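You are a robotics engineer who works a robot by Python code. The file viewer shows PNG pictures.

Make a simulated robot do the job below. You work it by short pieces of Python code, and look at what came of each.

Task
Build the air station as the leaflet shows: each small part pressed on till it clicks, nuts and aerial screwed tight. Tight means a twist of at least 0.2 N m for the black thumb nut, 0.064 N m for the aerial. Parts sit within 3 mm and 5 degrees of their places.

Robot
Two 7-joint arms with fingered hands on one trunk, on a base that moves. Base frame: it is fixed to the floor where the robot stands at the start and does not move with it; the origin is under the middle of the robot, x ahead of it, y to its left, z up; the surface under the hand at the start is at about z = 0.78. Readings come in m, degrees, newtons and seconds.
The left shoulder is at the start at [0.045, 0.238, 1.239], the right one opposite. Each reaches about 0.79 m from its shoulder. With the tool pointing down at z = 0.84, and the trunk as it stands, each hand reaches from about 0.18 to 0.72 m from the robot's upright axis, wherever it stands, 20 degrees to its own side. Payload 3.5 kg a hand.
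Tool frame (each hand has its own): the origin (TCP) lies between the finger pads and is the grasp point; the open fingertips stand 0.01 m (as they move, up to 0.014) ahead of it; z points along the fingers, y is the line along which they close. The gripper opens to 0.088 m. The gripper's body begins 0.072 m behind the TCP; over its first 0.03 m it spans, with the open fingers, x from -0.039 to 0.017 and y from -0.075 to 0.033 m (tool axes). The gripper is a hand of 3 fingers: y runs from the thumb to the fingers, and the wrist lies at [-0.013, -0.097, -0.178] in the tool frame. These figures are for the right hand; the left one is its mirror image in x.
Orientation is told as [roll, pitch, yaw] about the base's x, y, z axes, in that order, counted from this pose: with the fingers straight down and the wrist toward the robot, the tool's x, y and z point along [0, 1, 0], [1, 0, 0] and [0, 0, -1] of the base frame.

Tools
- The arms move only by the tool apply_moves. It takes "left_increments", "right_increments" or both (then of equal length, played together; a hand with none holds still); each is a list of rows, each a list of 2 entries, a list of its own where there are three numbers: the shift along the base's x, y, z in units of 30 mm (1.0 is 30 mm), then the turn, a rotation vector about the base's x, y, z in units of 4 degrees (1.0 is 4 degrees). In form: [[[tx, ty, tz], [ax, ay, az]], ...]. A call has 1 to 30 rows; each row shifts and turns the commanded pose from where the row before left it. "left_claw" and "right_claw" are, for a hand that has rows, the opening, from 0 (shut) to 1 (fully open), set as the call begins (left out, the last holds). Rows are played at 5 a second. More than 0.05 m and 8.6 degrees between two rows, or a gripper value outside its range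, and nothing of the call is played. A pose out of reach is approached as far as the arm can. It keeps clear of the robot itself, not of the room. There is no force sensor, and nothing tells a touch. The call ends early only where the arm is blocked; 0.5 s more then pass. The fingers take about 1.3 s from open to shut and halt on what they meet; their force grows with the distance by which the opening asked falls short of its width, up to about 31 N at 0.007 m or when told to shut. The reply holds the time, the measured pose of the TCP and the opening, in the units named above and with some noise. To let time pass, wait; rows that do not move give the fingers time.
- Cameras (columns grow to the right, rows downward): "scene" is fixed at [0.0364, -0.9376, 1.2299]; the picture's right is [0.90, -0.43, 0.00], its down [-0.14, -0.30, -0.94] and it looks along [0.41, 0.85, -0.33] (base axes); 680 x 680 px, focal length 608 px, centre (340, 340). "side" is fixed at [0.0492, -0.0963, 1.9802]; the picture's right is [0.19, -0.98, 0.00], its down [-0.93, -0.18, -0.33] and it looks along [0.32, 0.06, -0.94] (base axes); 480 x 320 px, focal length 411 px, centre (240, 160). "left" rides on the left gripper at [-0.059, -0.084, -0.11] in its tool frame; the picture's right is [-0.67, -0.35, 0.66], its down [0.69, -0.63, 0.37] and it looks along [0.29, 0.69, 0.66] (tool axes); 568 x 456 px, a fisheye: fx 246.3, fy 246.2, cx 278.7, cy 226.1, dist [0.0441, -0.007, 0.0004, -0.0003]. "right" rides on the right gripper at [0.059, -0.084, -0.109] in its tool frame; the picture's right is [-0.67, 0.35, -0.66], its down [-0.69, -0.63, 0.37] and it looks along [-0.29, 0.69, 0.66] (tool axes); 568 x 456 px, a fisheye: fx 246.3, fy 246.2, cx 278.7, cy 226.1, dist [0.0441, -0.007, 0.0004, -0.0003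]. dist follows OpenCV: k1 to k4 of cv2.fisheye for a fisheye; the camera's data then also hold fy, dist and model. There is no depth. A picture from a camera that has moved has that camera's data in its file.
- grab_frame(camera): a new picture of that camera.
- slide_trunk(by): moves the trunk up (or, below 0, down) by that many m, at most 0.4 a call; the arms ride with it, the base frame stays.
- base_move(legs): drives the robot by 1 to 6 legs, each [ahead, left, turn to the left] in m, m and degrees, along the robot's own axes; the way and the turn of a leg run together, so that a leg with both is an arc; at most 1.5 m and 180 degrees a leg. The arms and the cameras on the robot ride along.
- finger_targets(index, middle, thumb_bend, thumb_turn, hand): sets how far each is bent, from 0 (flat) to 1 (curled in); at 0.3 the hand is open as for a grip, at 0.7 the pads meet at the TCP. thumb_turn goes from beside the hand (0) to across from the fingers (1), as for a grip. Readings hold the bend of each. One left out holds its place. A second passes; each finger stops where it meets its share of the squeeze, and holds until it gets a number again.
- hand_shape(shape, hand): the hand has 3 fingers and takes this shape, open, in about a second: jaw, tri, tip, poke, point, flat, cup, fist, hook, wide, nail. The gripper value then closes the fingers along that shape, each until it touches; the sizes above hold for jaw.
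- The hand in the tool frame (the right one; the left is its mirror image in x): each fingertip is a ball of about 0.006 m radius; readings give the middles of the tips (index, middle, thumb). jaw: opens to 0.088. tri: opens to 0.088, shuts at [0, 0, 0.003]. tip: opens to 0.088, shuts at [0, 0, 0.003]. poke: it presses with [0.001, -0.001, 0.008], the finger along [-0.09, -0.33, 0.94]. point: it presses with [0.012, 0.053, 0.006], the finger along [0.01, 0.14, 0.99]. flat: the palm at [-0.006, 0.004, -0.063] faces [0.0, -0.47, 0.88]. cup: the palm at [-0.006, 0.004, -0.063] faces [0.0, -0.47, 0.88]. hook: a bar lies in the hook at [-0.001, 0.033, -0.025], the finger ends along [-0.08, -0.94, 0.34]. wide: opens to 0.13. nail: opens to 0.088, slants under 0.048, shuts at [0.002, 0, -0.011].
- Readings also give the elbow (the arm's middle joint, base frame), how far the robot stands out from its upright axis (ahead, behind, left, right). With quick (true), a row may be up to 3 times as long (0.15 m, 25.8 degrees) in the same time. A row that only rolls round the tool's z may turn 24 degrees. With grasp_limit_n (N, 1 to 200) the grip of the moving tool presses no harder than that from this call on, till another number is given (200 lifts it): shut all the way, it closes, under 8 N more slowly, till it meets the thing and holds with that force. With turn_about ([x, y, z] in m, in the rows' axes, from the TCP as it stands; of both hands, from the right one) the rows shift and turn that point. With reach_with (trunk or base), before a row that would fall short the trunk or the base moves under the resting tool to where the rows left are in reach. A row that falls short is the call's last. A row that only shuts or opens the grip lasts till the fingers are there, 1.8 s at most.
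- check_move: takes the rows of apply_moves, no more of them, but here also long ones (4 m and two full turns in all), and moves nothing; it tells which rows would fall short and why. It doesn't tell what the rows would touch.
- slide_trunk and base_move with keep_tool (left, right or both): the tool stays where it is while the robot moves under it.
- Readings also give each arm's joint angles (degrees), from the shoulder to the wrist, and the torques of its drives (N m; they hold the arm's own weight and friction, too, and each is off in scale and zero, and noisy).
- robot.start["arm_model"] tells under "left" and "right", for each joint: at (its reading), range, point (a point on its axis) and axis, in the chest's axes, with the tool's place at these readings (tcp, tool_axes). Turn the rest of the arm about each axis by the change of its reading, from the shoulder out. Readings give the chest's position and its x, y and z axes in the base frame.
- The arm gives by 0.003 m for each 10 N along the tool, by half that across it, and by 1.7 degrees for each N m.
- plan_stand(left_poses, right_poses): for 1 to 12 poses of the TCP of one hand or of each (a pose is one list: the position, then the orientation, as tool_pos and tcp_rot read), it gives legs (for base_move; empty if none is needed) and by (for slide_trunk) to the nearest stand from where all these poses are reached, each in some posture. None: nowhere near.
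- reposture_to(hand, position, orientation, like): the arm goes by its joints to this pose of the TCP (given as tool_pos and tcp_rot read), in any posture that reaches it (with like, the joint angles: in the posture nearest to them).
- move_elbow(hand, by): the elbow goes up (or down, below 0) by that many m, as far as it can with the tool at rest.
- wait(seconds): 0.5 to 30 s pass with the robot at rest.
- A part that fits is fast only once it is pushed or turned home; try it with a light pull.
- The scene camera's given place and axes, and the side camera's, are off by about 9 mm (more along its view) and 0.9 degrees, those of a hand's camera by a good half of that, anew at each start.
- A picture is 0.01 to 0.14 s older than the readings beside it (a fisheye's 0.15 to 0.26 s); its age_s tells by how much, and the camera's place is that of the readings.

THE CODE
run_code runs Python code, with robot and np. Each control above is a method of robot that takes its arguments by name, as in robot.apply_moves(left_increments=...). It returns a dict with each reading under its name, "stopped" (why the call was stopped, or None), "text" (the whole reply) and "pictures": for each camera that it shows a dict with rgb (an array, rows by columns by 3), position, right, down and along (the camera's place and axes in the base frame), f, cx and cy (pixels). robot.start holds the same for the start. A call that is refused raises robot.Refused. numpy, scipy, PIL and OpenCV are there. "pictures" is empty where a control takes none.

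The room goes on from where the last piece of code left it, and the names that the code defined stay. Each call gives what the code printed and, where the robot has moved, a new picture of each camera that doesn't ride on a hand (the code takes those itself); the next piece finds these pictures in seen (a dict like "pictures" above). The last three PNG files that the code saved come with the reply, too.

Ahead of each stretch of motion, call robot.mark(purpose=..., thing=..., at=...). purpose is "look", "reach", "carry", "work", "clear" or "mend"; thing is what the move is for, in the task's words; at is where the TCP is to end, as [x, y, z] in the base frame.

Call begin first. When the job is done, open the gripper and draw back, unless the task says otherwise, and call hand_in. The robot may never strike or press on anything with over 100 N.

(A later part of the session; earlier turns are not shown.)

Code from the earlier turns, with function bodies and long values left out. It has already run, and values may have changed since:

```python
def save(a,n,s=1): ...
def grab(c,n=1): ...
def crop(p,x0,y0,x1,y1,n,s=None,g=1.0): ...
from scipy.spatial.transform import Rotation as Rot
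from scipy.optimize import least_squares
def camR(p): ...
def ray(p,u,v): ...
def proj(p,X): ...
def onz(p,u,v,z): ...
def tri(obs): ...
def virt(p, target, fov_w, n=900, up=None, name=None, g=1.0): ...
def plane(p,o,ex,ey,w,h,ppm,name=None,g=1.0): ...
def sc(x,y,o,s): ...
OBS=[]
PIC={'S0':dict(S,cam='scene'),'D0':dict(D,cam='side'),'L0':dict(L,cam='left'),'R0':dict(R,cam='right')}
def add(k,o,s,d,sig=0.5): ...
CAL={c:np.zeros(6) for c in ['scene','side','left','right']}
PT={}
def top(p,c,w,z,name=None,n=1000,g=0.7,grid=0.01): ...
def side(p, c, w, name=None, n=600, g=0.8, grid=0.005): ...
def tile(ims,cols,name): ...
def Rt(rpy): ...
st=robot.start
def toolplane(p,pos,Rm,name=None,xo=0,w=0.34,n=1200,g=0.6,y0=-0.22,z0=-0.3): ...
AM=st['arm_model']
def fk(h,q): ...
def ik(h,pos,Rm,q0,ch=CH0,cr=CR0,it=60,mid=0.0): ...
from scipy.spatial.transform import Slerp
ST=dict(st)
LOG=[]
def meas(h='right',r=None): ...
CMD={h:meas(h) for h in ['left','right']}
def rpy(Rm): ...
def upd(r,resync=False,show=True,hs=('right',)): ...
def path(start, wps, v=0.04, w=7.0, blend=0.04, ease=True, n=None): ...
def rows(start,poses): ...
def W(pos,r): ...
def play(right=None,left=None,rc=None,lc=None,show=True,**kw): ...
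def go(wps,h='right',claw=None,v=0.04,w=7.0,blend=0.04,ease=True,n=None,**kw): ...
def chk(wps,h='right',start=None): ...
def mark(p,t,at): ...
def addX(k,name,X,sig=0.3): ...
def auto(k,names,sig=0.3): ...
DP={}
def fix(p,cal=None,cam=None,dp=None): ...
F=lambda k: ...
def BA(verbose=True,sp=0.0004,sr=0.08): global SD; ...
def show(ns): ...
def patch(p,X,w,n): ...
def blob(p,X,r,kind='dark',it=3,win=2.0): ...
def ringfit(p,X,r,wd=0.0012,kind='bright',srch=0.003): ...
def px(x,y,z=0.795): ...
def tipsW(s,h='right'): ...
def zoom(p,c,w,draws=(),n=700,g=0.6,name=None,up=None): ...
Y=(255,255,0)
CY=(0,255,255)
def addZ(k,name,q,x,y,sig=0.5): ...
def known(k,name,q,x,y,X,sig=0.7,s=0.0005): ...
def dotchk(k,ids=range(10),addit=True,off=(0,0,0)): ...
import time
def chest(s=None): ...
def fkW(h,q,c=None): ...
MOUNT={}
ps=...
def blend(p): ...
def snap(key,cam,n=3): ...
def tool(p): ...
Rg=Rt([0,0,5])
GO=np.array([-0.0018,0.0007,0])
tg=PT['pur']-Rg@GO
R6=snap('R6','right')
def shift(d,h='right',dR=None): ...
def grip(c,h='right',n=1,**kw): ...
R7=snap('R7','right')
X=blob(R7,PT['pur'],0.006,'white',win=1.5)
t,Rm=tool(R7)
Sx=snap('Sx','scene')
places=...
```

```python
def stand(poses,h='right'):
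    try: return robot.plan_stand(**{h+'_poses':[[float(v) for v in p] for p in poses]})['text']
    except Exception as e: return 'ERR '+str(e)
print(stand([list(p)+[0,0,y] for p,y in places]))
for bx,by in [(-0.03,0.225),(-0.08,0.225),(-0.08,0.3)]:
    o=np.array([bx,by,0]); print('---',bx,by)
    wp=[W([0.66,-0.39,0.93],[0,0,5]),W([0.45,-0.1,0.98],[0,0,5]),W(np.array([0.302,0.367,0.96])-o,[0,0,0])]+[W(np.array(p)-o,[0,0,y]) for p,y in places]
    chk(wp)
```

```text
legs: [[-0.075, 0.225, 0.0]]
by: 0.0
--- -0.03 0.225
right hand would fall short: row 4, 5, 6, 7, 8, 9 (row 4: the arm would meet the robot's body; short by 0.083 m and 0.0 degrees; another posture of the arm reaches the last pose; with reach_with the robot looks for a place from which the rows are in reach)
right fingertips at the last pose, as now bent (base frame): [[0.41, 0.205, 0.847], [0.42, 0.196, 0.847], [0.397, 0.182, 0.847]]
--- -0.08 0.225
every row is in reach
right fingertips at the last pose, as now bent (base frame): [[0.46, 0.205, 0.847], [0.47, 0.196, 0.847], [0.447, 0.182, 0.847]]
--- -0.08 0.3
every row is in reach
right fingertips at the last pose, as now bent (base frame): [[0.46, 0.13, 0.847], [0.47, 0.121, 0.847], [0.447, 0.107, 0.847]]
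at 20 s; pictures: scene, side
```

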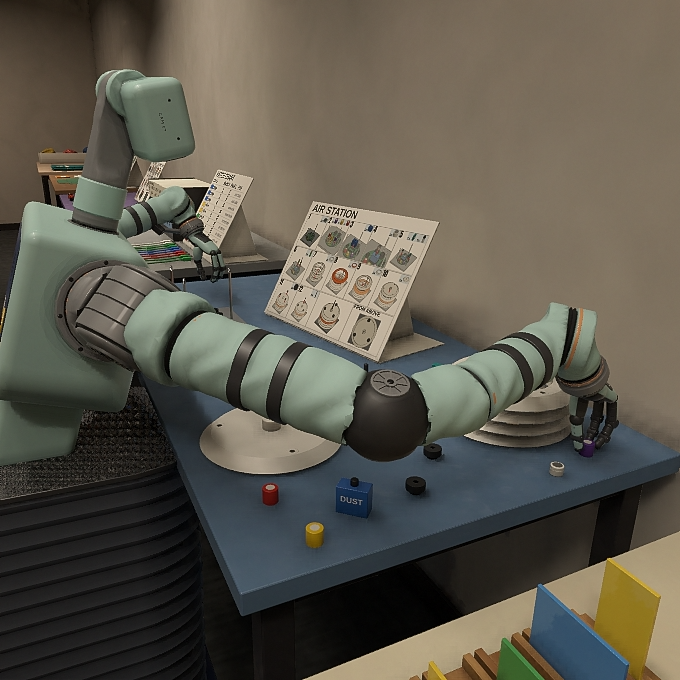

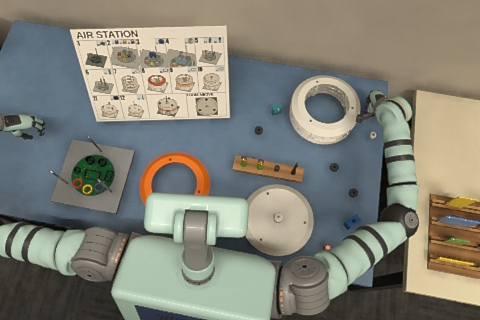

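```python
def sim(h,start,wps,q0,c=None,pr=True):
    c=c or chest(); q=np.array(q0,float); cur=start; out=[]
    for wp in wps:
        lo=9; em=0
        for p,Rm in path(cur,[wp],v=0.02,w=4,ease=False):
            q,e,el=ik(h,p,Rm,q,*c); lo=min(lo,el[2]); em=max(em,e)
        cur=wp
        if pr: print(wp[0].round(3),rpy(wp[1]).round(),'q',q.round().astype(int).tolist(),'el',el.round(2),'min elz %.2f'%lo,'err %.3f'%em)
    return q
sim('right',W([0.685,-0.405,0.90],[0,0,5]),[CMD['right']],[73.9, 72.3, -31.8, 74.4, 97.2, -84.5, 34.8]); print(ST['right_joint angles'],ST['right_elbow'])
def chestat(dz,bx,by):
    f=-dz/0.2; pit=np.radians(3.5+15*f); return np.array([-0.0098+0.079*f+bx,by,1.2325-0.2145*f]),Rot.from_rotvec([0,pit,0]).as_matrix()
for dz,bx,by in [(-0.2,-0.08,0.25),(-0.1,-0.05,0.25)]:
    print(dz,bx,by)
    q=sim('right',CMD['right'],[W([0.66,-0.39,0.93],[0,0,5]),W([0.5,-0.25,0.98],[0,0,5])],ST['right_joint angles'])
    c=chestat(dz,bx,by); p0,R0_,_=fkW('right',q,c)
    sim('right',(p0,R0_),[W([0.302,0.367,0.96],[0,0,0])]+[W(p,[0,0,y]) for p,y in places[:3]]+[W([0.3,0.4,0.96],[0,0,0]),W([0.3,-0.4,0.96],[0,0,-30]),W([0.27,-0.41,0.8],[0,0,-30]),W([0.3,-0.4,0.96],[0,0,-30]),W([0.3,0.4,0.96],[0,0,0])]+[W(p,[0,0,y]) for p,y in places[3:]],q,c)
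```

```text
[ 0.706 -0.389  0.798] [0. 0. 5.] q [67, 64, -34, 69, 86, -71, 30] el [ 0.33 -0.45  0.95] min elz 0.95 err 0.000
[67.4, 64.1, -33.8, 70.0, 86.1, -72.0, 30.5] [0.3224, -0.4541, 0.9507]
-0.2 -0.08 0.25
[ 0.66 -0.39  0.93] [0. 0. 5.] q [74, 77, -31, 82, 101, -88, 42] el [ 0.3  -0.48  1.01] min elz 0.96 err 0.000
[ 0.5  -0.25  0.98] [0. 0. 5.] q [82, 91, -33, 128, 114, -102, 87] el [ 0.26 -0.5   1.07] min elz 1.02 err 0.000
[0.302 0.367 0.96 ] [0. 0. 0.] q [135, 22, -73, 110, 125, -124, 160] el [0.31 0.09 1.16] min elz 1.07 err 0.000
[0.302 0.367 0.815] [0. 0. 0.] q [119, 13, -85, 113, 103, -120, 167] el [0.34 0.11 1.06] min elz 1.06 err 0.000
[0.29  0.4   0.815] [ 0.  0. 15.] q [113, 11, -81, 112, 94, -118, 150] el [0.34 0.11 1.03] min elz 1.03 err 0.000
[0.302 0.433 0.815] [0. 0. 0.] q [119, 2, -83, 97, 103, -120, 162] el [0.32 0.16 1.05] min elz 1.04 err 0.000
[0.3  0.4  0.96] [0. 0. 0.] q [135, 15, -72, 103, 124, -126, 160] el [0.31 0.12 1.15] min elz 1.06 err 0.000
[ 0.3  -0.4   0.96] [  0.   0. -30.] q [-33, 80, 74, 95, 108, -95, 46] el [-0.04 -0.29  1.02] min elz 1.02 err 0.038
[ 0.27 -0.41  0.8 ] [  0.   0. -30.] q [-26, 63, 53, 101, 88, -76, 36] el [-0.08 -0.26  0.93] min elz 0.93 err 0.000
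[ 0.3  -0.4   0.96] [  0.   0. -30.] q [-34, 80, 74, 95, 108, -94, 46] el [-0.04 -0.29  1.02] min elz 0.94 err 0.000
[0.3  0.4  0.96] [0. 0. 0.] q [-26, 147, 84, 128, 102, -68, 135] el [ 0.21 -0.14  1.19] min elz 1.02 err 0.220
[0.335 0.4   0.83 ] [0. 0. 0.] q [-54, 147, 84, 131, 79, -73, 140] el [ 0.24 -0.16  1.11] min elz 1.11 err 0.252
[0.341 0.351 0.83 ] [ 0.  0. 90.] q [-56, 147, 84, 120, 96, -27, 13] el [ 0.24 -0.16  1.1 ] min elz 1.10 err 0.246
[0.341 0.449 0.83 ] [ 0.  0. 45.] q [-55, 147, 84, 127, 67, -44, 88] el [ 0.24 -0.16  1.1 ] min elz 1.10 err 0.254
[0.377 0.381 0.85 ] [ 0.  0. 90.] q [-56, 147, 84, 114, 99, -26, 11] el [ 0.24 -0.16  1.1 ] min elz 1.10 err 0.247
[0.377 0.419 0.85 ] [ 0.  0. 50.] q [-55, 147, 84, 122, 73, -40, 75] el [ 0.24 -0.16  1.1 ] min elz 1.10 err 0.224
-0.1 -0.05 0.25
[ 0.66 -0.39  0.93] [0. 0. 5.] q [74, 77, -31, 82, 101, -88, 42] el [ 0.3  -0.48  1.01] min elz 0.96 err 0.000
[ 0.5  -0.25  0.98] [0. 0. 5.] q [82, 91, -33, 128, 114, -102, 87] el [ 0.26 -0.5   1.07] min elz 1.02 err 0.000
[0.302 0.367 0.96 ] [0. 0. 0.] q [113, 13, -80, 113, 108, -123, 165] el [0.33 0.1  1.19] min elz 1.19 err 0.000
[0.302 0.367 0.815] [0. 0. 0.] q [94, 6, -93, 105, 83, -117, 163] el [0.32 0.11 1.07] min elz 1.07 err 0.000
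[0.29  0.4   0.815] [ 0.  0. 15.] q [93, 4, -92, 104, 73, -108, 145] el [0.32 0.11 1.06] min elz 1.06 err 0.000
[0.302 0.433 0.815] [0. 0. 0.] q [94, -5, -90, 89, 83, -115, 156] el [0.3  0.16 1.06] min elz 1.06 err 0.000
[0.3  0.4  0.96] [0. 0. 0.] q [111, 7, -77, 105, 108, -127, 164] el [0.32 0.13 1.17] min elz 1.08 err 0.000
[ 0.3  -0.4   0.96] [  0.   0. -30.] q [142, 144, -128, 100, 92, -71, 38] el [-0.06 -0.26  1.11] min elz 1.07 err 0.069
[ 0.27 -0.41  0.8 ] [  0.   0. -30.] q [151, 147, -147, 94, 78, -54, 23] el [-0.08 -0.25  1.1 ] min elz 1.08 err 0.038
[ 0.3  -0.4   0.96] [  0.   0. -30.] q [136, 141, -126, 100, 93, -66, 37] el [-0.06 -0.27  1.13] min elz 1.09 err 0.020
[0.3  0.4  0.96] [0. 0. 0.] q [165, 0, -116, 105, 118, -49, 138] el [0.15 0.21 1.36] min elz 1.06 err 0.049
[0.335 0.4   0.83 ] [0. 0. 0.] q [153, -18, -129, 94, 102, -39, 151] el [0.18 0.26 1.26] min elz 1.26 err 0.000
[0.341 0.351 0.83 ] [ 0.  0. 90.] q [122, 19, -125, 102, -15, 1, 123] el [0.32 0.07 1.23] min elz 1.23 err 0.000
[0.341 0.449 0.83 ] [ 0.  0. 45.] q [147, -14, -134, 91, 37, -17, 157] el [0.21 0.25 1.26] min elz 1.23 err 0.000
[0.377 0.381 0.85 ] [ 0.  0. 90.] q [123, 17, -123, 90, -14, 11, 119] el [0.32 0.09 1.23] min elz 1.23 err 0.000
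[0.377 0.419 0.85 ] [ 0.  0. 50.] q [142, -4, -135, 93, 24, -14, 154] el [0.25 0.2  1.27] min elz 1.23 err 0.000
at 20 s; pictures: none, as the robot has not moved
```

```python
def swivel(h,q,pose,dz,c=None,steps=200):
    # move elbow by dz along the null space
    c=c or chest(); q=np.array(q,float); z0=fkW(h,q,c)[2][3][2]; lo,hi=np.array(AM[h]['range']).T
    for i in range(steps):
        p,Rc,pts,axs=fk(h,q); J=np.concatenate([np.cross(axs,p-pts).T,axs.T]); n=np.linalg.svd(J)[2][-1]
        z=fkW(h,q,c)[2][3][2]; g=fkW(h,q+n*0.1,c)[2][3][2]-z
        if abs(z-z0-dz)<0.003 or abs(g)<1e-6: break
        q2,e,_=ik(h,*pose,q+n*1.5*np.sign(g)*np.sign(z0+dz-z),*c)
        if e>1e-3: break
        q=q2
    return q
for dz,bx,by in [(-0.1,-0.05,0.25),(-0.1,-0.08,0.25),(-0.15,-0.08,0.25)]:
    c=chestat(dz,bx,by); print('==',dz,bx,by)
    pose=W([0.302,0.367,0.815],[0,0,0])
    q0,e,el=ik('right',*pose,[94, 6, -93, 105, 83, -117, 163],*c)
    for ez in [0.93,0.98,1.03]:
        q=swivel('right',q0,pose,ez-el[2],c); print(' start',q.round(),fkW('right',q,c)[2][3])
        sim('right',pose,[W([0.302,0.367,0.96],[0,0,0]),W([0.40,0.1,0.95],[0,0,-10]),W([0.3,-0.38,0.88],[0,0,-20]),W([0.27,-0.41,0.8],[0,0,-20]),W([0.3,-0.38,0.88],[0,0,-20]),W([0.40,0.1,0.95],[0,0,-10]),W([0.302,0.367,0.96],[0,0,0]),pose],q,c)
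```

```text
0] el [0.3  0.08 1.  ] min elz 1.00 err 0.000
 start [  74.    5.  -80.  105.   78. -138.  158.] [0.2929 0.0811 0.9796]
[0.302 0.367 0.96 ] [0. 0. 0.] q [101, 10, -71, 112, 112, -144, 172] el [0.33 0.1  1.13] min elz 0.99 err 0.000
[0.4  0.1  0.95] [  0.   0. -10.] q [67, 55, -47, 135, 97, -137, 139] el [ 0.27 -0.17  1.06] min elz 1.06 err 0.000
[ 0.3  -0.38  0.88] [  0.   0. -20.] q [-23, 64, 40, 100, 87, -72, 27] el [-0.07 -0.27  1.03] min elz 1.03 err 0.000
[ 0.27 -0.41  0.8 ] [  0.   0. -20.] q [-20, 55, 36, 90, 84, -64, 11] el [-0.07 -0.24  0.98] min elz 0.98 err 0.000
[ 0.3  -0.38  0.88] [  0.   0. -20.] q [-23, 64, 40, 100, 87, -72, 27] el [-0.07 -0.27  1.03] min elz 0.99 err 0.000
[0.4  0.1  0.95] [  0.   0. -10.] q [68, 56, -49, 135, 97, -135, 138] el [ 0.27 -0.17  1.06] min elz 1.03 err 0.000
[0.302 0.367 0.96 ] [0. 0. 0.] q [102, 11, -72, 112, 112, -142, 171] el [0.33 0.1  1.13] min elz 1.07 err 0.000
[0.302 0.367 0.815] [0. 0. 0.] q [78, 5, -83, 105, 79, -134, 160] el [0.3  0.08 1.  ] min elz 1.00 err 0.000
 start [  85.    6.  -87.  105.   81. -127.  161.] [0.3145 0.0914 1.0308]
[0.302 0.367 0.96 ] [0. 0. 0.] q [105, 12, -74, 112, 110, -136, 169] el [0.33 0.1  1.15] min elz 1.04 err 0.000
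[0.4  0.1  0.95] [  0.   0. -10.] q [74, 60, -56, 135, 94, -126, 137] el [ 0.27 -0.18  1.09] min elz 1.09 err 0.000
[ 0.3  -0.38  0.88] [  0.   0. -20.] q [12, 126, -59, 101, 40, 7, 85] el [ 0.05 -0.25  1.27] min elz 1.09 err 0.000
[ 0.27 -0.41  0.8 ] [  0.   0. -20.] q [38, 113, -92, 92, 62, 10, 51] el [ 0.05 -0.28  1.21] min elz 1.21 err 0.000
[ 0.3  -0.38  0.88] [  0.   0. -20.] q [12, 126, -60, 101, 39, 7, 85] el [ 0.05 -0.25  1.27] min elz 1.22 err 0.000
[0.4  0.1  0.95] [  0.   0. -10.] q [72, 59, -53, 135, 95, -129, 138] el [ 0.27 -0.18  1.08] min elz 1.08 err 0.000
[0.302 0.367 0.96 ] [0. 0. 0.] q [104, 11, -73, 112, 111, -139, 170] el [0.33 0.1  1.14] min elz 1.09 err 0.000
[0.302 0.367 0.815] [0. 0. 0.] q [82, 6, -85, 105, 80, -131, 161] el [0.31 0.09 1.01] min elz 1.01 err 0.000
== -0.1 -0.08 0.25
 start [  62.    2.  -69.  101.   64. -139.  141.] [0.2291 0.0748 0.9306]
[0.302 0.367 0.96 ] [0. 0. 0.] q [89, 7, -63, 108, 114, -161, 172] el [0.29 0.09 1.06] min elz 0.93 err 0.000
[0.4  0.1  0.95] [  0.   0. -10.] q [53, 36, -27, 127, 102, -164, 137] el [ 0.22 -0.11  0.96] min elz 0.96 err 0.000
[ 0.3  -0.38  0.88] [  0.   0. -20.] q [18, 36, 58, 98, 73, -120, 20] el [ 0.05 -0.18  0.89] min elz 0.86 err 0.000
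[ 0.27 -0.41  0.8 ] [  0.   0. -20.] q [14, 31, 62, 88, 66, -103, 1] el [ 0.03 -0.16  0.87] min elz 0.87 err 0.000
[ 0.3  -0.38  0.88] [  0.   0. -20.] q [19, 36, 58, 98, 73, -120, 20] el [ 0.05 -0.18  0.89] min elz 0.88 err 0.000
[0.4  0.1  0.95] [  0.   0. -10.] q [53, 36, -27, 127, 102, -164, 137] el [ 0.22 -0.11  0.96] min elz 0.86 err 0.000
[0.302 0.367 0.96 ] [0. 0. 0.] q [90, 8, -63, 108, 112, -158, 170] el [0.3  0.09 1.07] min elz 0.97 err 0.000
[0.302 0.367 0.815] [0. 0. 0.] q [65, 3, -71, 102, 67, -138, 143] el [0.24 0.07 0.94] min elz 0.94 err 0.000
 start [  74.    6.  -77.  102.   73. -132.  149.] [0.2661 0.0737 0.9819]
[0.302 0.367 0.96 ] [0. 0. 0.] q [94, 10, -67, 109, 109, -149, 166] el [0.3  0.09 1.09] min elz 0.99 err 0.000
[0.4  0.1  0.95] [  0.   0. -10.] q [60, 47, -38, 128, 95, -143, 131] el [ 0.23 -0.15  1.01] min elz 1.01 err 0.000
[ 0.3  -0.38  0.88] [  0.   0. -20.] q [-3, 53, 42, 97, 82, -92, 27] el [-0.04 -0.24  0.96] min elz 0.95 err 0.000
[ 0.27 -0.41  0.8 ] [  0.   0. -20.] q [-4, 45, 43, 88, 76, -82, 10] el [-0.05 -0.22  0.92] min elz 0.92 err 0.000
[ 0.3  -0.38  0.88] [  0.   0. -20.] q [-3, 53, 42, 97, 82, -92, 27] el [-0.04 -0.24  0.96] min elz 0.93 err 0.000
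[0.4  0.1  0.95] [  0.   0. -10.] q [61, 48, -38, 128, 95, -142, 131] el [ 0.23 -0.15  1.02] min elz 0.95 err 0.000
[0.302 0.367 0.96 ] [0. 0. 0.] q [94, 10, -67, 109, 108, -148, 166] el [0.3  0.09 1.09] min elz 1.02 err 0.000
[0.302 0.367 0.815] [0. 0. 0.] q [72, 6, -76, 102, 72, -133, 148] el [0.26 0.07 0.97] min elz 0.97 err 0.000
 start [  85.    8.  -86.  102.   77. -122.  153.] [0.2875 0.0819 1.0323]
[0.302 0.367 0.96 ] [0. 0. 0.] q [103, 13, -73, 109, 105, -133, 161] el [0.31 0.09 1.14] min elz 1.04 err 0.000
[0.4  0.1  0.95] [  0.   0. -10.] q [75, 59, -57, 129, 91, -121, 130] el [ 0.24 -0.17  1.1 ] min elz 1.10 err 0.000
[ 0.3  -0.38  0.88] [  0.   0. -20.] q [33, 120, -70, 98, 123, -10, 5] el [ 0.01 -0.26  1.25] min elz 1.10 err 0.000
[ 0.27 -0.41  0.8 ] [  0.   0. -20.] q [101, 111, -147, 89, 164, -3, -47] el [ 0.02 -0.28  1.2 ] min elz 1.20 err 0.009
[ 0.3  -0.38  0.88] [  0.   0. -20.] q [70, 119, -102, 98, 107, -17, 17] el [-0.01 -0.27  1.23] min elz 1.20 err 0.000
[0.4  0.1  0.95] [  0.   0. -10.] q [97, 66, -82, 129, 87, -100, 131] el [ 0.24 -0.17  1.18] min elz 1.18 err 0.000
[0.302 0.367 0.96 ] [0. 0. 0.] q [116, 16, -84, 109, 103, -112, 156] el [0.3  0.09 1.21] min elz 1.18 err 0.000
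[0.302 0.367 0.815] [0. 0. 0.] q [100, 8, -97, 102, 81, -106, 157] el [0.3  0.11 1.1 ] min elz 1.10 err 0.000
== -0.15 -0.08 0.25
 start [  79.    5.  -70.  108.   92. -154.  164.] [0.2871 0.0858 0.9318]
[0.302 0.367 0.96 ] [0. 0. 0.] q [110, 14, -65, 110, 122, -148, 172] el [0.32 0.09 1.1 ] min elz 0.95 err 0.000
[0.4  0.1  0.95] [  0.   0. -10.] q [74, 54, -38, 132, 115, -151, 145] el [ 0.27 -0.16  1.01] min elz 1.01 err 0.000
[ 0.3  -0.38  0.88] [  0.   0. -20.] q [29, 38, 66, 102, 84, -142, 31] el [ 0.11 -0.19  0.85] min elz 0.84 err 0.000
[ 0.27 -0.41  0.8 ] [  0.   0. -20.] q [24, 32, 73, 95, 71, -124, 7] el [ 0.08 -0.16  0.82] min elz 0.82 err 0.000
[ 0.3  -0.38  0.88] [  0.   0. -20.] q [30, 38, 67, 102, 83, -143, 30] el [ 0.11 -0.18  0.85] min elz 0.83 err 0.000
[0.4  0.1  0.95] [  0.   0. -10.] q [74, 54, -38, 132, 115, -150, 145] el [ 0.27 -0.16  1.01] min elz 0.83 err 0.000
[0.302 0.367 0.96 ] [0. 0. 0.] q [110, 14, -65, 110, 122, -148, 171] el [0.32 0.09 1.1 ] min elz 1.03 err 0.000
[0.302 0.367 0.815] [0. 0. 0.] q [84, 7, -73, 108, 92, -147, 164] el [0.3  0.09 0.96] min elz 0.96 err 0.000
 start [  89.    8.  -77.  109.   92. -140.  164.] [0.3093 0.0867 0.9828]
[0.302 0.367 0.96 ] [0. 0. 0.] q [112, 15, -67, 110, 120, -143, 169] el [0.32 0.09 1.12] min elz 1.00 err 0.000
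[0.4  0.1  0.95] [  0.   0. -10.] q [77, 57, -42, 132, 111, -143, 142] el [ 0.27 -0.16  1.03] min elz 1.03 err 0.000
[ 0.3  -0.38  0.88] [  0.   0. -20.] q [10, 49, 56, 101, 88, -119, 33] el [ 0.02 -0.23  0.88] min elz 0.88 err 0.000
[ 0.27 -0.41  0.8 ] [  0.   0. -20.] q [9, 39, 61, 95, 79, -108, 13] el [ 0.01 -0.2   0.84] min elz 0.84 err 0.000
[ 0.3  -0.38  0.88] [  0.   0. -20.] q [10, 48, 56, 101, 88, -119, 33] el [ 0.02 -0.23  0.88] min elz 0.85 err 0.000
[0.4  0.1  0.95] [  0.   0. -10.] q [78, 58, -43, 132, 111, -142, 141] el [ 0.27 -0.17  1.04] min elz 0.87 err 0.000
[0.302 0.367 0.96 ] [0. 0. 0.] q [112, 15, -67, 110, 120, -143, 169] el [0.32 0.09 1.12] min elz 1.04 err 0.000
[0.302 0.367 0.815] [0. 0. 0.] q [89, 8, -77, 109, 92, -140, 164] el [0.31 0.09 0.98] min elz 0.98 err 0.000
 start [  99.   10.  -84.  109.   92. -127.  163.] [0.3199 0.0939 1.0328]
[0.302 0.367 0.96 ] [0. 0. 0.] q [118, 17, -72, 111, 116, -131, 163] el [0.32 0.09 1.15] min elz 1.05 err 0.000
[0.4  0.1  0.95] [  0.   0. -10.] q [88, 64, -55, 132, 105, -126, 136] el [ 0.26 -0.18  1.09] min elz 1.09 err 0.000
[ 0.3  -0.38  0.88] [  0.   0. -20.] q [60, 129, -86, 102, 126, -21, 4] el [-0.01 -0.25  1.21] min elz 1.08 err 0.000
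[ 0.27 -0.41  0.8 ] [  0.   0. -20.] q [82, 123, -118, 95, 143, -11, -26] el [-0.   -0.27  1.17] min elz 1.17 err 0.000
[ 0.3  -0.38  0.88] [  0.   0. -20.] q [59, 129, -85, 102, 127, -20, 3] el [-0.01 -0.25  1.21] min elz 1.18 err 0.000
[0.4  0.1  0.95] [  0.   0. -10.] q [83, 62, -49, 132, 107, -132, 138] el [ 0.27 -0.17  1.06] min elz 1.06 err 0.000
[0.302 0.367 0.96 ] [0. 0. 0.] q [115, 16, -70, 111, 118, -137, 166] el [0.32 0.09 1.13] min elz 1.07 err 0.000
[0.302 0.367 0.815] [0. 0. 0.] q [94, 9, -81, 109, 92, -133, 163] el [0.32 0.09 1.01] min elz 1.01 err 0.000
at 20 s; pictures: none, as the robot has not moved
```

```python
mark('carry','purple gas sensor',[0.304,0.369,0.815])
r=upd(robot.slide_trunk(by=0.11,keep_tool='left'),resync=True,hs=('right','left'))
print(ST['chest position'],ST['chest axes'])
if not r['stopped'] and ST['right_tool_pos'][2]>0.895:
    r=upd(robot.base_move(legs=[[-0.065,0.25,0]],keep_tool='left'),resync=True,hs=('right','left'))
    print(r['text'][:300],ST['robot x, y, heading'])
R8=snap('R8','right'); L8=snap('L8','left'); save(R8['rgb'],'a.png',2); save(L8['rgb'],'b.png',2)
```

```text
t22.7 right [ 0.7062 -0.3894  0.9071] [0.  0.  5.1] err mm [0. 0. 0.] w 0.0099 q [66, 46, -24, 45, 76, -72, 14] el [0.32, -0.39, 1.06]
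t22.7 left [0.4092 0.5824 0.8502] [ -0.3  -0.2 -49.9] err mm [0. 0. 0.] w 0.0173 q [12, 66, 16, 64, 129, -104, -44] el [0.11, 0.51, 1.02]
[0.019, 0.0013, 1.1417] [[0.9885, -0.0002, -0.1513], [0.0, 1.0, -0.0008], [0.1513, 0.0008, 0.9885]]
t29.1 right [ 0.6406 -0.1415  0.9077] [-0.1 -0.1  4.8] err mm [0. 0. 0.] w 0.0055 q [66, 46, -24, 46, 76, -73, 15] el [0.25, -0.14, 1.06]
t29.1 left [0.4119 0.5818 0.852 ] [ -0.2  -0.1 -50.3] err mm [0. 0. 0.] w 0.0173 q [20, 56, -3, 103, 103, -86, -6] el [0.08, 0.73, 0.98]
time: 29.1
left_tool_pos: [0.4119, 0.5818, 0.852]
left_tcp_rot: [-0.2, -0.1, -50.3]
left_gripper_width: 0.0173
left_shape: jaw
left_bend: [0.62, 0.62, 0.62, 1.0]
left_fingertips: [[-0.0049, 0.015, 0.0033], [0.0096, 0.0149, 0.0033], [0.0002, -0.0159, 0.003]]
left_joint angles: [19.8, 56.4, -3.4, 103. [-0.0648, 0.2497, -0.3]
at 29 s; pictures: scene, side, a.png, b.png
```

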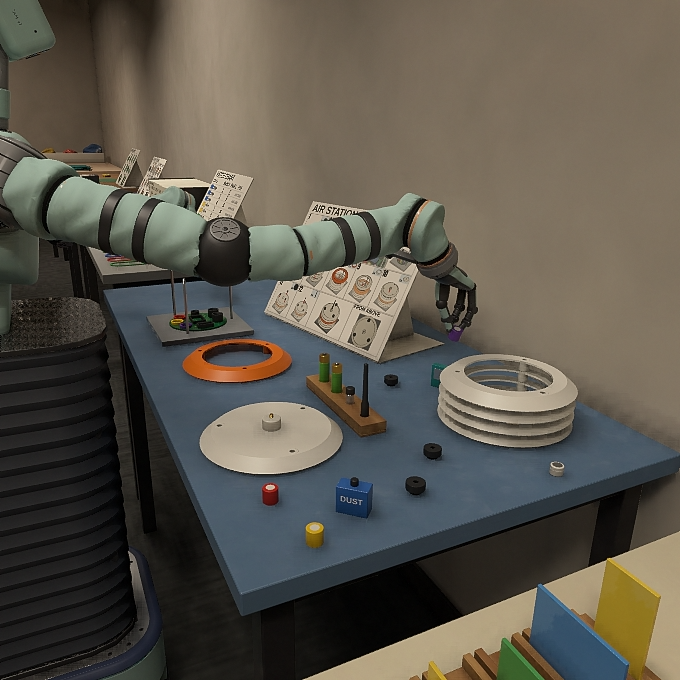

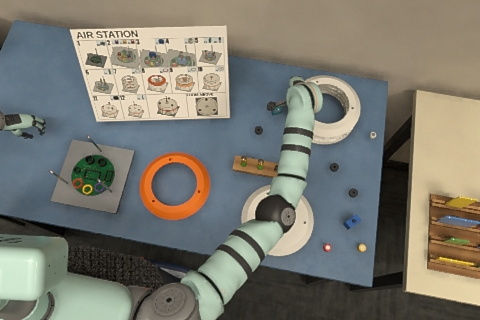

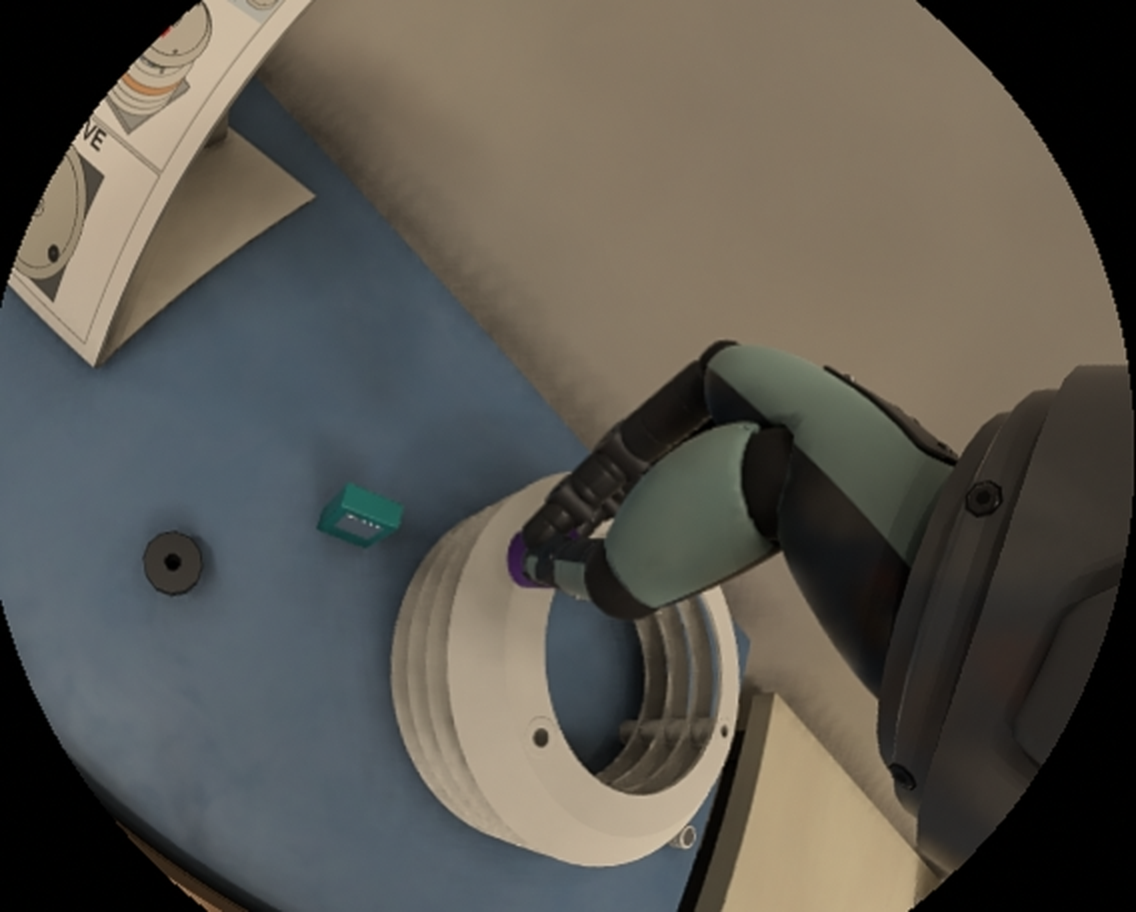

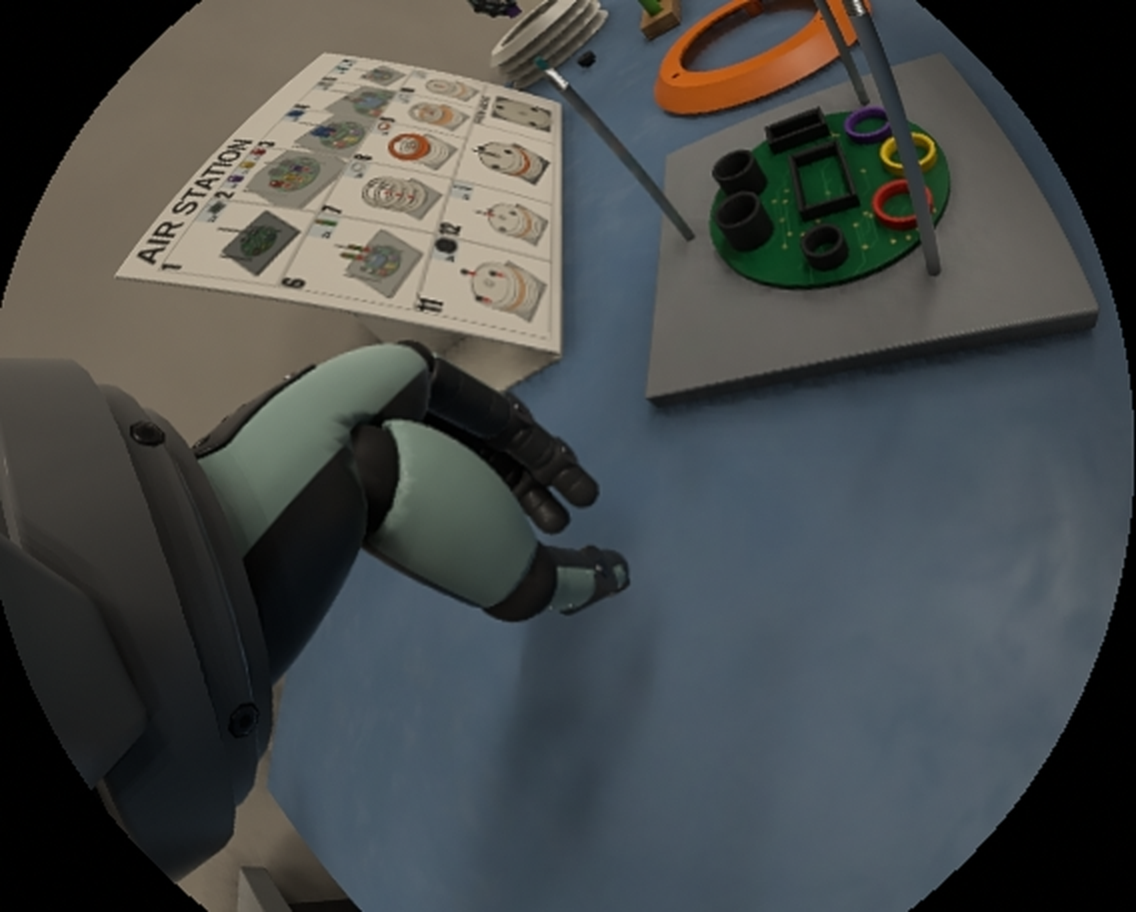

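```python
print(ST['right_fingertips'],ST['right_bend'],ST['time'])
R8b=snap('R8b','right',1); Sx=snap('Sx','scene',1); t,Rm=meas()
tile([zoom(R8,t,0.06,g=0.5)['im'],zoom(R8b,t,0.06,g=0.5)['im'],zoom(Sx,t,0.08)['im'],zoom(L8,t,0.15)['im']],2,'a.png')
```

```text
[[0.004, -0.0053, -0.0019], [-0.0079, 0.0107, 0.0035], [-0.0033, -0.0077, 0.0016]] [0.75, 0.64, 0.66, 1.0] 29.1
at 29 s; pictures: a.png
```

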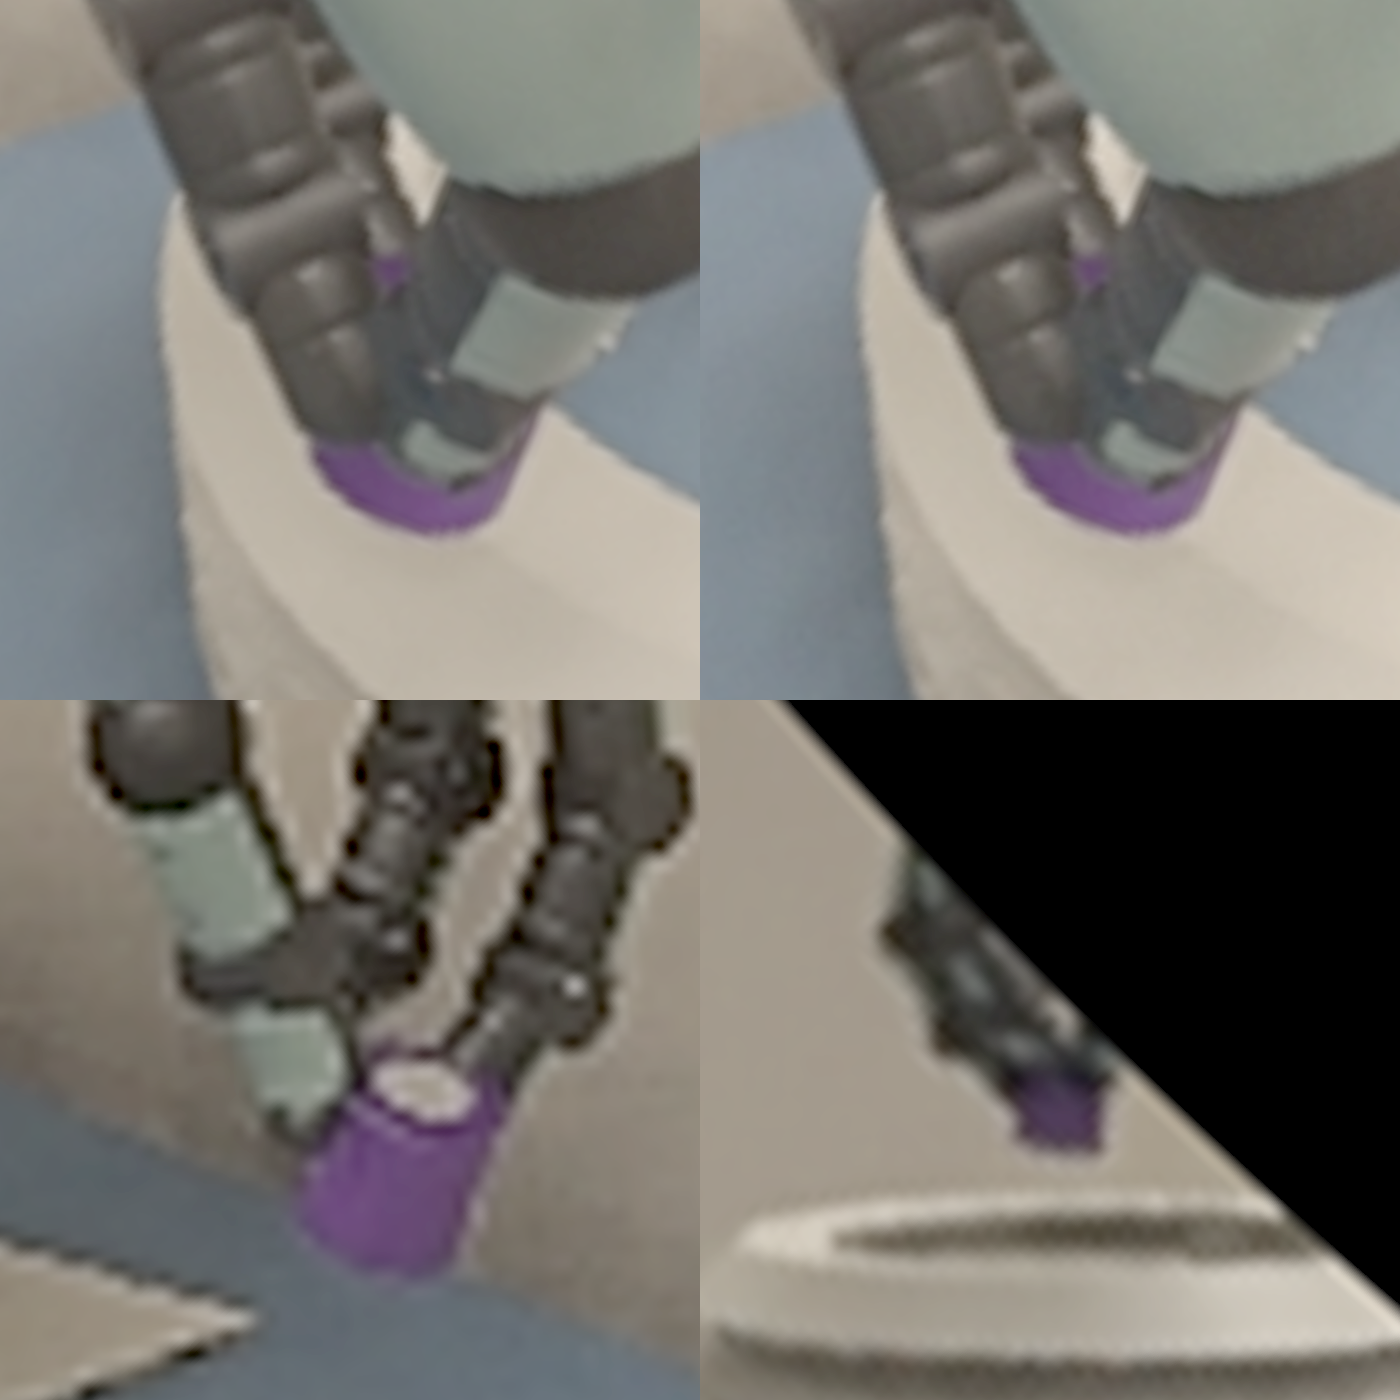

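```python
from scipy.spatial import ConvexHull
def axisR(a,b): return Rot.from_rotvec([a,b,0]).as_matrix()
def cylpts(c,Rm,r,h,n=72):
    t=np.linspace(0,2*np.pi,n,endpoint=False); ring=r*np.stack([np.cos(t),np.sin(t),0*t],1)
    return np.concatenate([ring,ring+[0,0,h]])@Rm.T+c
def hulld(q,X,pts):
    eq=ConvexHull(proj(q,X)).equations; return (np.array(pts)@eq[:,:2].T+eq[:,2]).max(1)
def fitcyl(c0,r,h,views,tops=(),pri=0.01,tp=0.5):
    def res(x):
        Rm=axisR(*x[3:]); X=cylpts(x[:3],Rm,r,h); out=[]
        for q,pts,s in views: out+=list(hulld(q,X,pts)/s)
        for q,uv,s in tops: out+=list((proj(q,x[:3]+Rm[:,2]*h)-uv)/s)
        return np.array(out+list((x[:3]-c0)/pri)+list(x[3:]/tp))
    s=least_squares(res,np.concatenate([c0,[0,0]]),x_scale=[.001]*3+[.05]*2,diff_step=None); 
    return s.x[:3],axisR(*s.x[3:]),s
def cyld(c,Rm,r,h,col=Y): return [('circ',c,r,Rm,col),('circ',c+Rm[:,2]*h,r,Rm,col)]
q1,q3,q4=zoom(R8,t,0.06,g=0.5),zoom(Sx,t,0.08),zoom(L8,t,0.15)
c,Rc,s=fitcyl(t+[0,-0.01,-0.022],0.01,0.02,[(q1,[(313,455),(325,487),(360,512),(400,528),(440,535),(480,525),(505,495),(520,465),(540,415),(385,258)],3),(q3,[(300,500),(310,540),(345,565),(400,578),(450,570),(470,520),(490,460),(505,400),(320,450),(375,348)],8),(q4,[(357,452),(315,435),(402,440)],10)],[(q3,(423,390),5)])
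print(c,Rc[:,2],s.fun.round(1)); print('tool',Rm.T@(c-t),Rm.T@Rc[:,2])
d=cyld(c,Rc,0.01,0.02)+[('ball',x,0.005,CY) for x in tipsW(ST)]
tile([zoom(R8,t,0.06,d,g=0.5)['im'],zoom(Sx,t,0.08,d)['im'],zoom(L8,t,0.15,d)['im']],3,'a.png')
```

```text
[ 0.6418 -0.1476  0.8885] [-0.0454 -0.3895  0.9199] [-1.7  1.1  0.1 -0.7 -0.5 -0.1  0.8 -0.  -2.8 -1.1  0.7  0.9  0.5  0.1 -0.  -1.4 -0.9 -1.  -0.2 -1.6  0.3  0.1 -0.1  0.7 -0.8  0.1  0.4  0.3  0.8
 -0.1]
tool [-0.0062  0.0006  0.0192] [-0.3859 -0.0763 -0.9194]
at 29 s; pictures: none, as the robot has not moved
```

```python
cb=Rm.T@(c-t); ca=Rm.T@Rc[:,2]
Rn=Rot.from_euler('z',-14,degrees=True).as_matrix()@Rc.T@Rm
pb=np.array([0.575,-0.135,0.7825]); tn=pb-Rn@cb; print(tn,rpy(Rn))
mark('mend','purple gas sensor',tn)
Rh=Slerp([0,1],Rot.from_matrix([Rm,Rn]))(0.6).as_matrix()
go([W(tn+[0.005,0,0.075],Rh),W(tn+[0,0,0.02],Rn),W(tn,Rn)],v=0.035,blend=0.03)
print(ST['right_fingertips'])
R9=snap('R9','right',1); Sx=snap('Sx','scene',1); t,Rm=meas()
d=cyld(t+Rm@cb,Rm@Rot.align_vectors([ca],[[0,0,1]])[0].as_matrix(),0.01,0.02)
tile([zoom(R9,t,0.07,d,g=0.5)['im'],zoom(Sx,t,0.1,d)['im']],2,'a.png')
```

```text
[ 0.5778 -0.1222  0.7978] [-22.7701   4.3742 -10.0572]
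t31.0 right [ 0.5748 -0.1222  0.7977] [-22.5   4.3 -10.1] err mm [-3.  -0.  -0.1] w 0.0 q [54, 42, -38, 66, 47, -85, 55] el [0.23, -0.14, 1.0]
[[0.0043, -0.0063, -0.0022], [-0.0088, 0.0023, 0.0011], [-0.001, 0.005, -0.0034]]
at 31 s; pictures: scene, side, a.png
```

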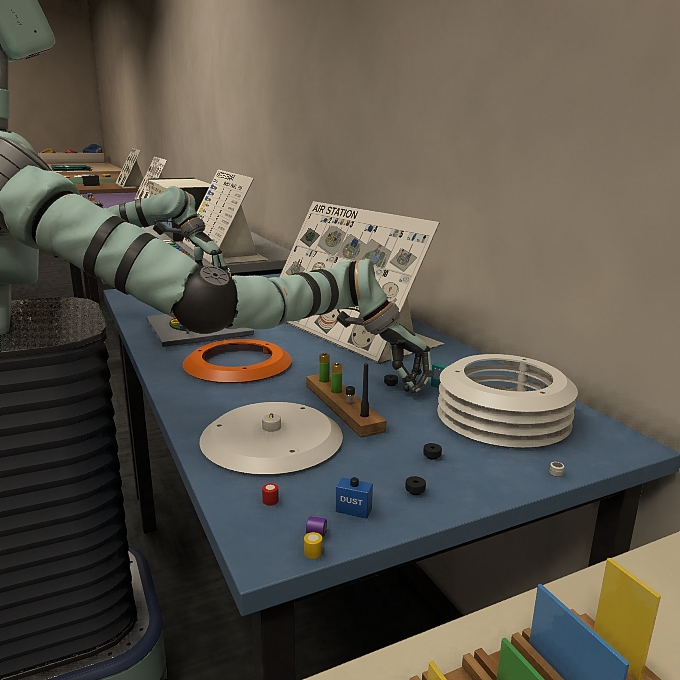

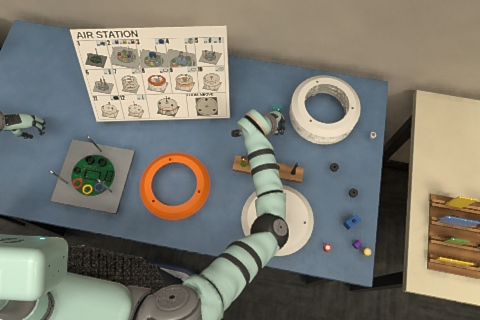

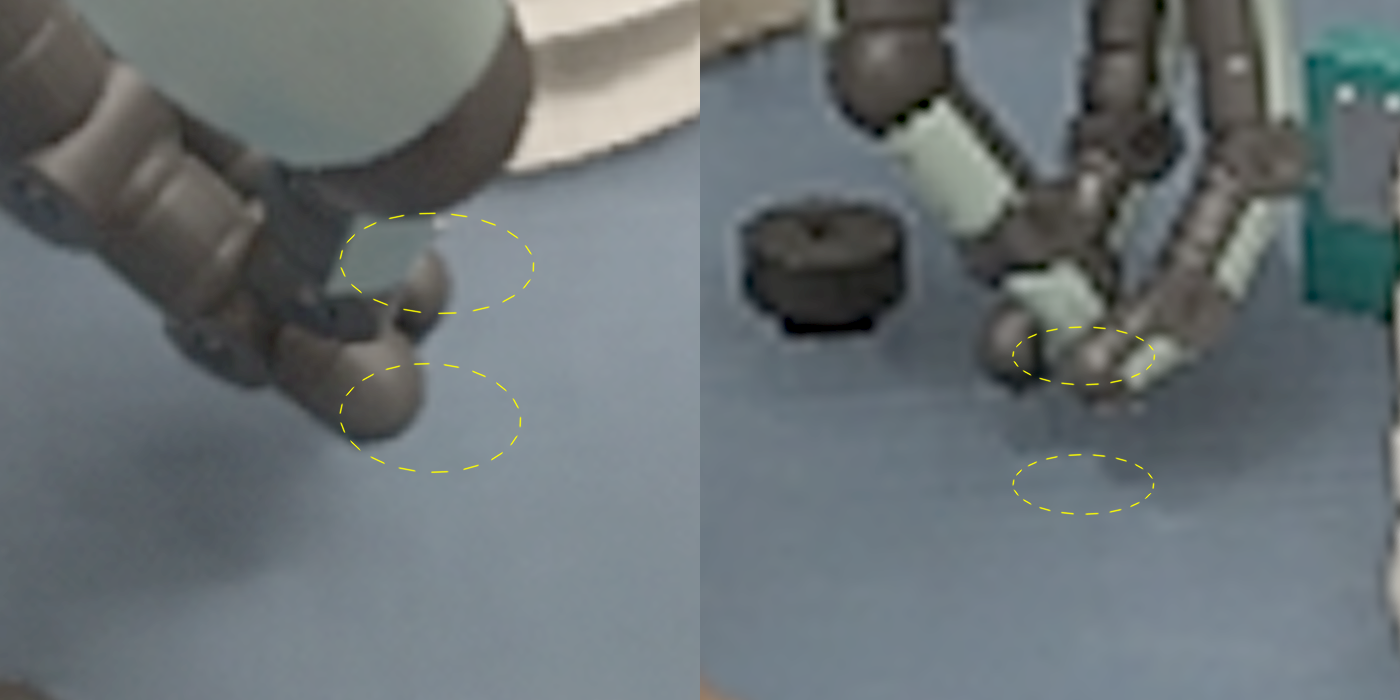

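```python
Sx=snap('Sx','scene',3); Dx=snap('Dx','side',3)
a=zoom(Sx,[0.27,-0.41,0.79],0.12,g=0.8)
time.sleep(1.5); Sx2=snap('Sx2','scene',3)
tile([a['im'],zoom(Sx2,[0.27,-0.41,0.79],0.12,g=0.8)['im'],top(Dx,[0.27,-0.40],0.14,0.79,n=700),top(Sx2,[0.27,-0.40],0.14,0.79,n=700)],2,'a.png')
for l in LOG: print(l['time'],l['right_gripper_width'],l['right_bend'],l['right_fingertips'])
```

```text
2.7 0.0399 [0.52, 0.51, 0.53, 1.0] [[0.0047, 0.0251, 0.0035], [-0.0086, 0.0274, 0.0037], [0.0003, -0.0272, 0.0032]]
5.0 0.0399 [0.52, 0.51, 0.53, 1.0] [[0.0047, 0.0251, 0.0035], [-0.0086, 0.0274, 0.0037], [0.0003, -0.0272, 0.0032]]
8.1 0.0399 [0.52, 0.51, 0.53, 1.0] [[0.0047, 0.0251, 0.0035], [-0.0086, 0.0274, 0.0037], [0.0003, -0.0272, 0.0032]]
9.5 0.0399 [0.52, 0.51, 0.53, 1.0] [[0.0047, 0.0251, 0.0035], [-0.0086, 0.0274, 0.0037], [0.0003, -0.0272, 0.0032]]
13.5 0.0404 [0.52, 0.51, 0.53, 1.0] [[0.0047, 0.0251, 0.0035], [-0.0086, 0.0274, 0.0037], [0.0003, -0.0272, 0.0032]]
14.0 0.0404 [0.52, 0.51, 0.53, 1.0] [[0.0047, 0.0251, 0.0035], [-0.0086, 0.0274, 0.0037], [0.0003, -0.0272, 0.0032]]
14.5 0.0404 [0.52, 0.51, 0.53, 1.0] [[0.0047, 0.0251, 0.0035], [-0.0086, 0.0274, 0.0037], [0.0003, -0.0272, 0.0032]]
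15.0 0.0404 [0.52, 0.51, 0.53, 1.0] [[0.0047, 0.0251, 0.0035], [-0.0086, 0.0274, 0.0037], [0.0003, -0.0272, 0.0032]]
15.5 0.0404 [0.52, 0.51, 0.53, 1.0] [[0.0047, 0.0251, 0.0035], [-0.0086, 0.0274, 0.0037], [0.0003, -0.0272, 0.0032]]
17.7 0.0404 [0.52, 0.51, 0.53, 1.0] [[0.0047, 0.0251, 0.0035], [-0.0086, 0.0274, 0.0037], [0.0003, -0.0272, 0.0032]]
18.7 0.0404 [0.52, 0.51, 0.53, 1.0] [[0.0047, 0.0251, 0.0035], [-0.0086, 0.0274, 0.0037], [0.0003, -0.0272, 0.0032]]
20.4 0.0119 [0.66, 0.66, 0.62, 1.0] [[0.0054, 0.0105, 0.0026], [-0.0094, 0.0104, 0.0031], [0.0002, -0.0166, 0.003]]
22.7 0.0099 [0.68, 0.66, 0.63, 1.0] [[0.005, 0.0089, 0.0029], [-0.0093, 0.0109, 0.0028], [0.0001, -0.0137, 0.002]]
29.1 0.0055 [0.75, 0.64, 0.66, 1.0] [[0.004, -0.0053, -0.0019], [-0.0079, 0.0107, 0.0035], [-0.0033, -0.0077, 0.0016]]
31.0 0.0 [0.75, 0.72, 0.75, 1.0] [[0.0043, -0.0063, -0.0022], [-0.0088, 0.0023, 0.0011], [-0.001, 0.005, -0.0034]]
at 31 s; pictures: a.png
```

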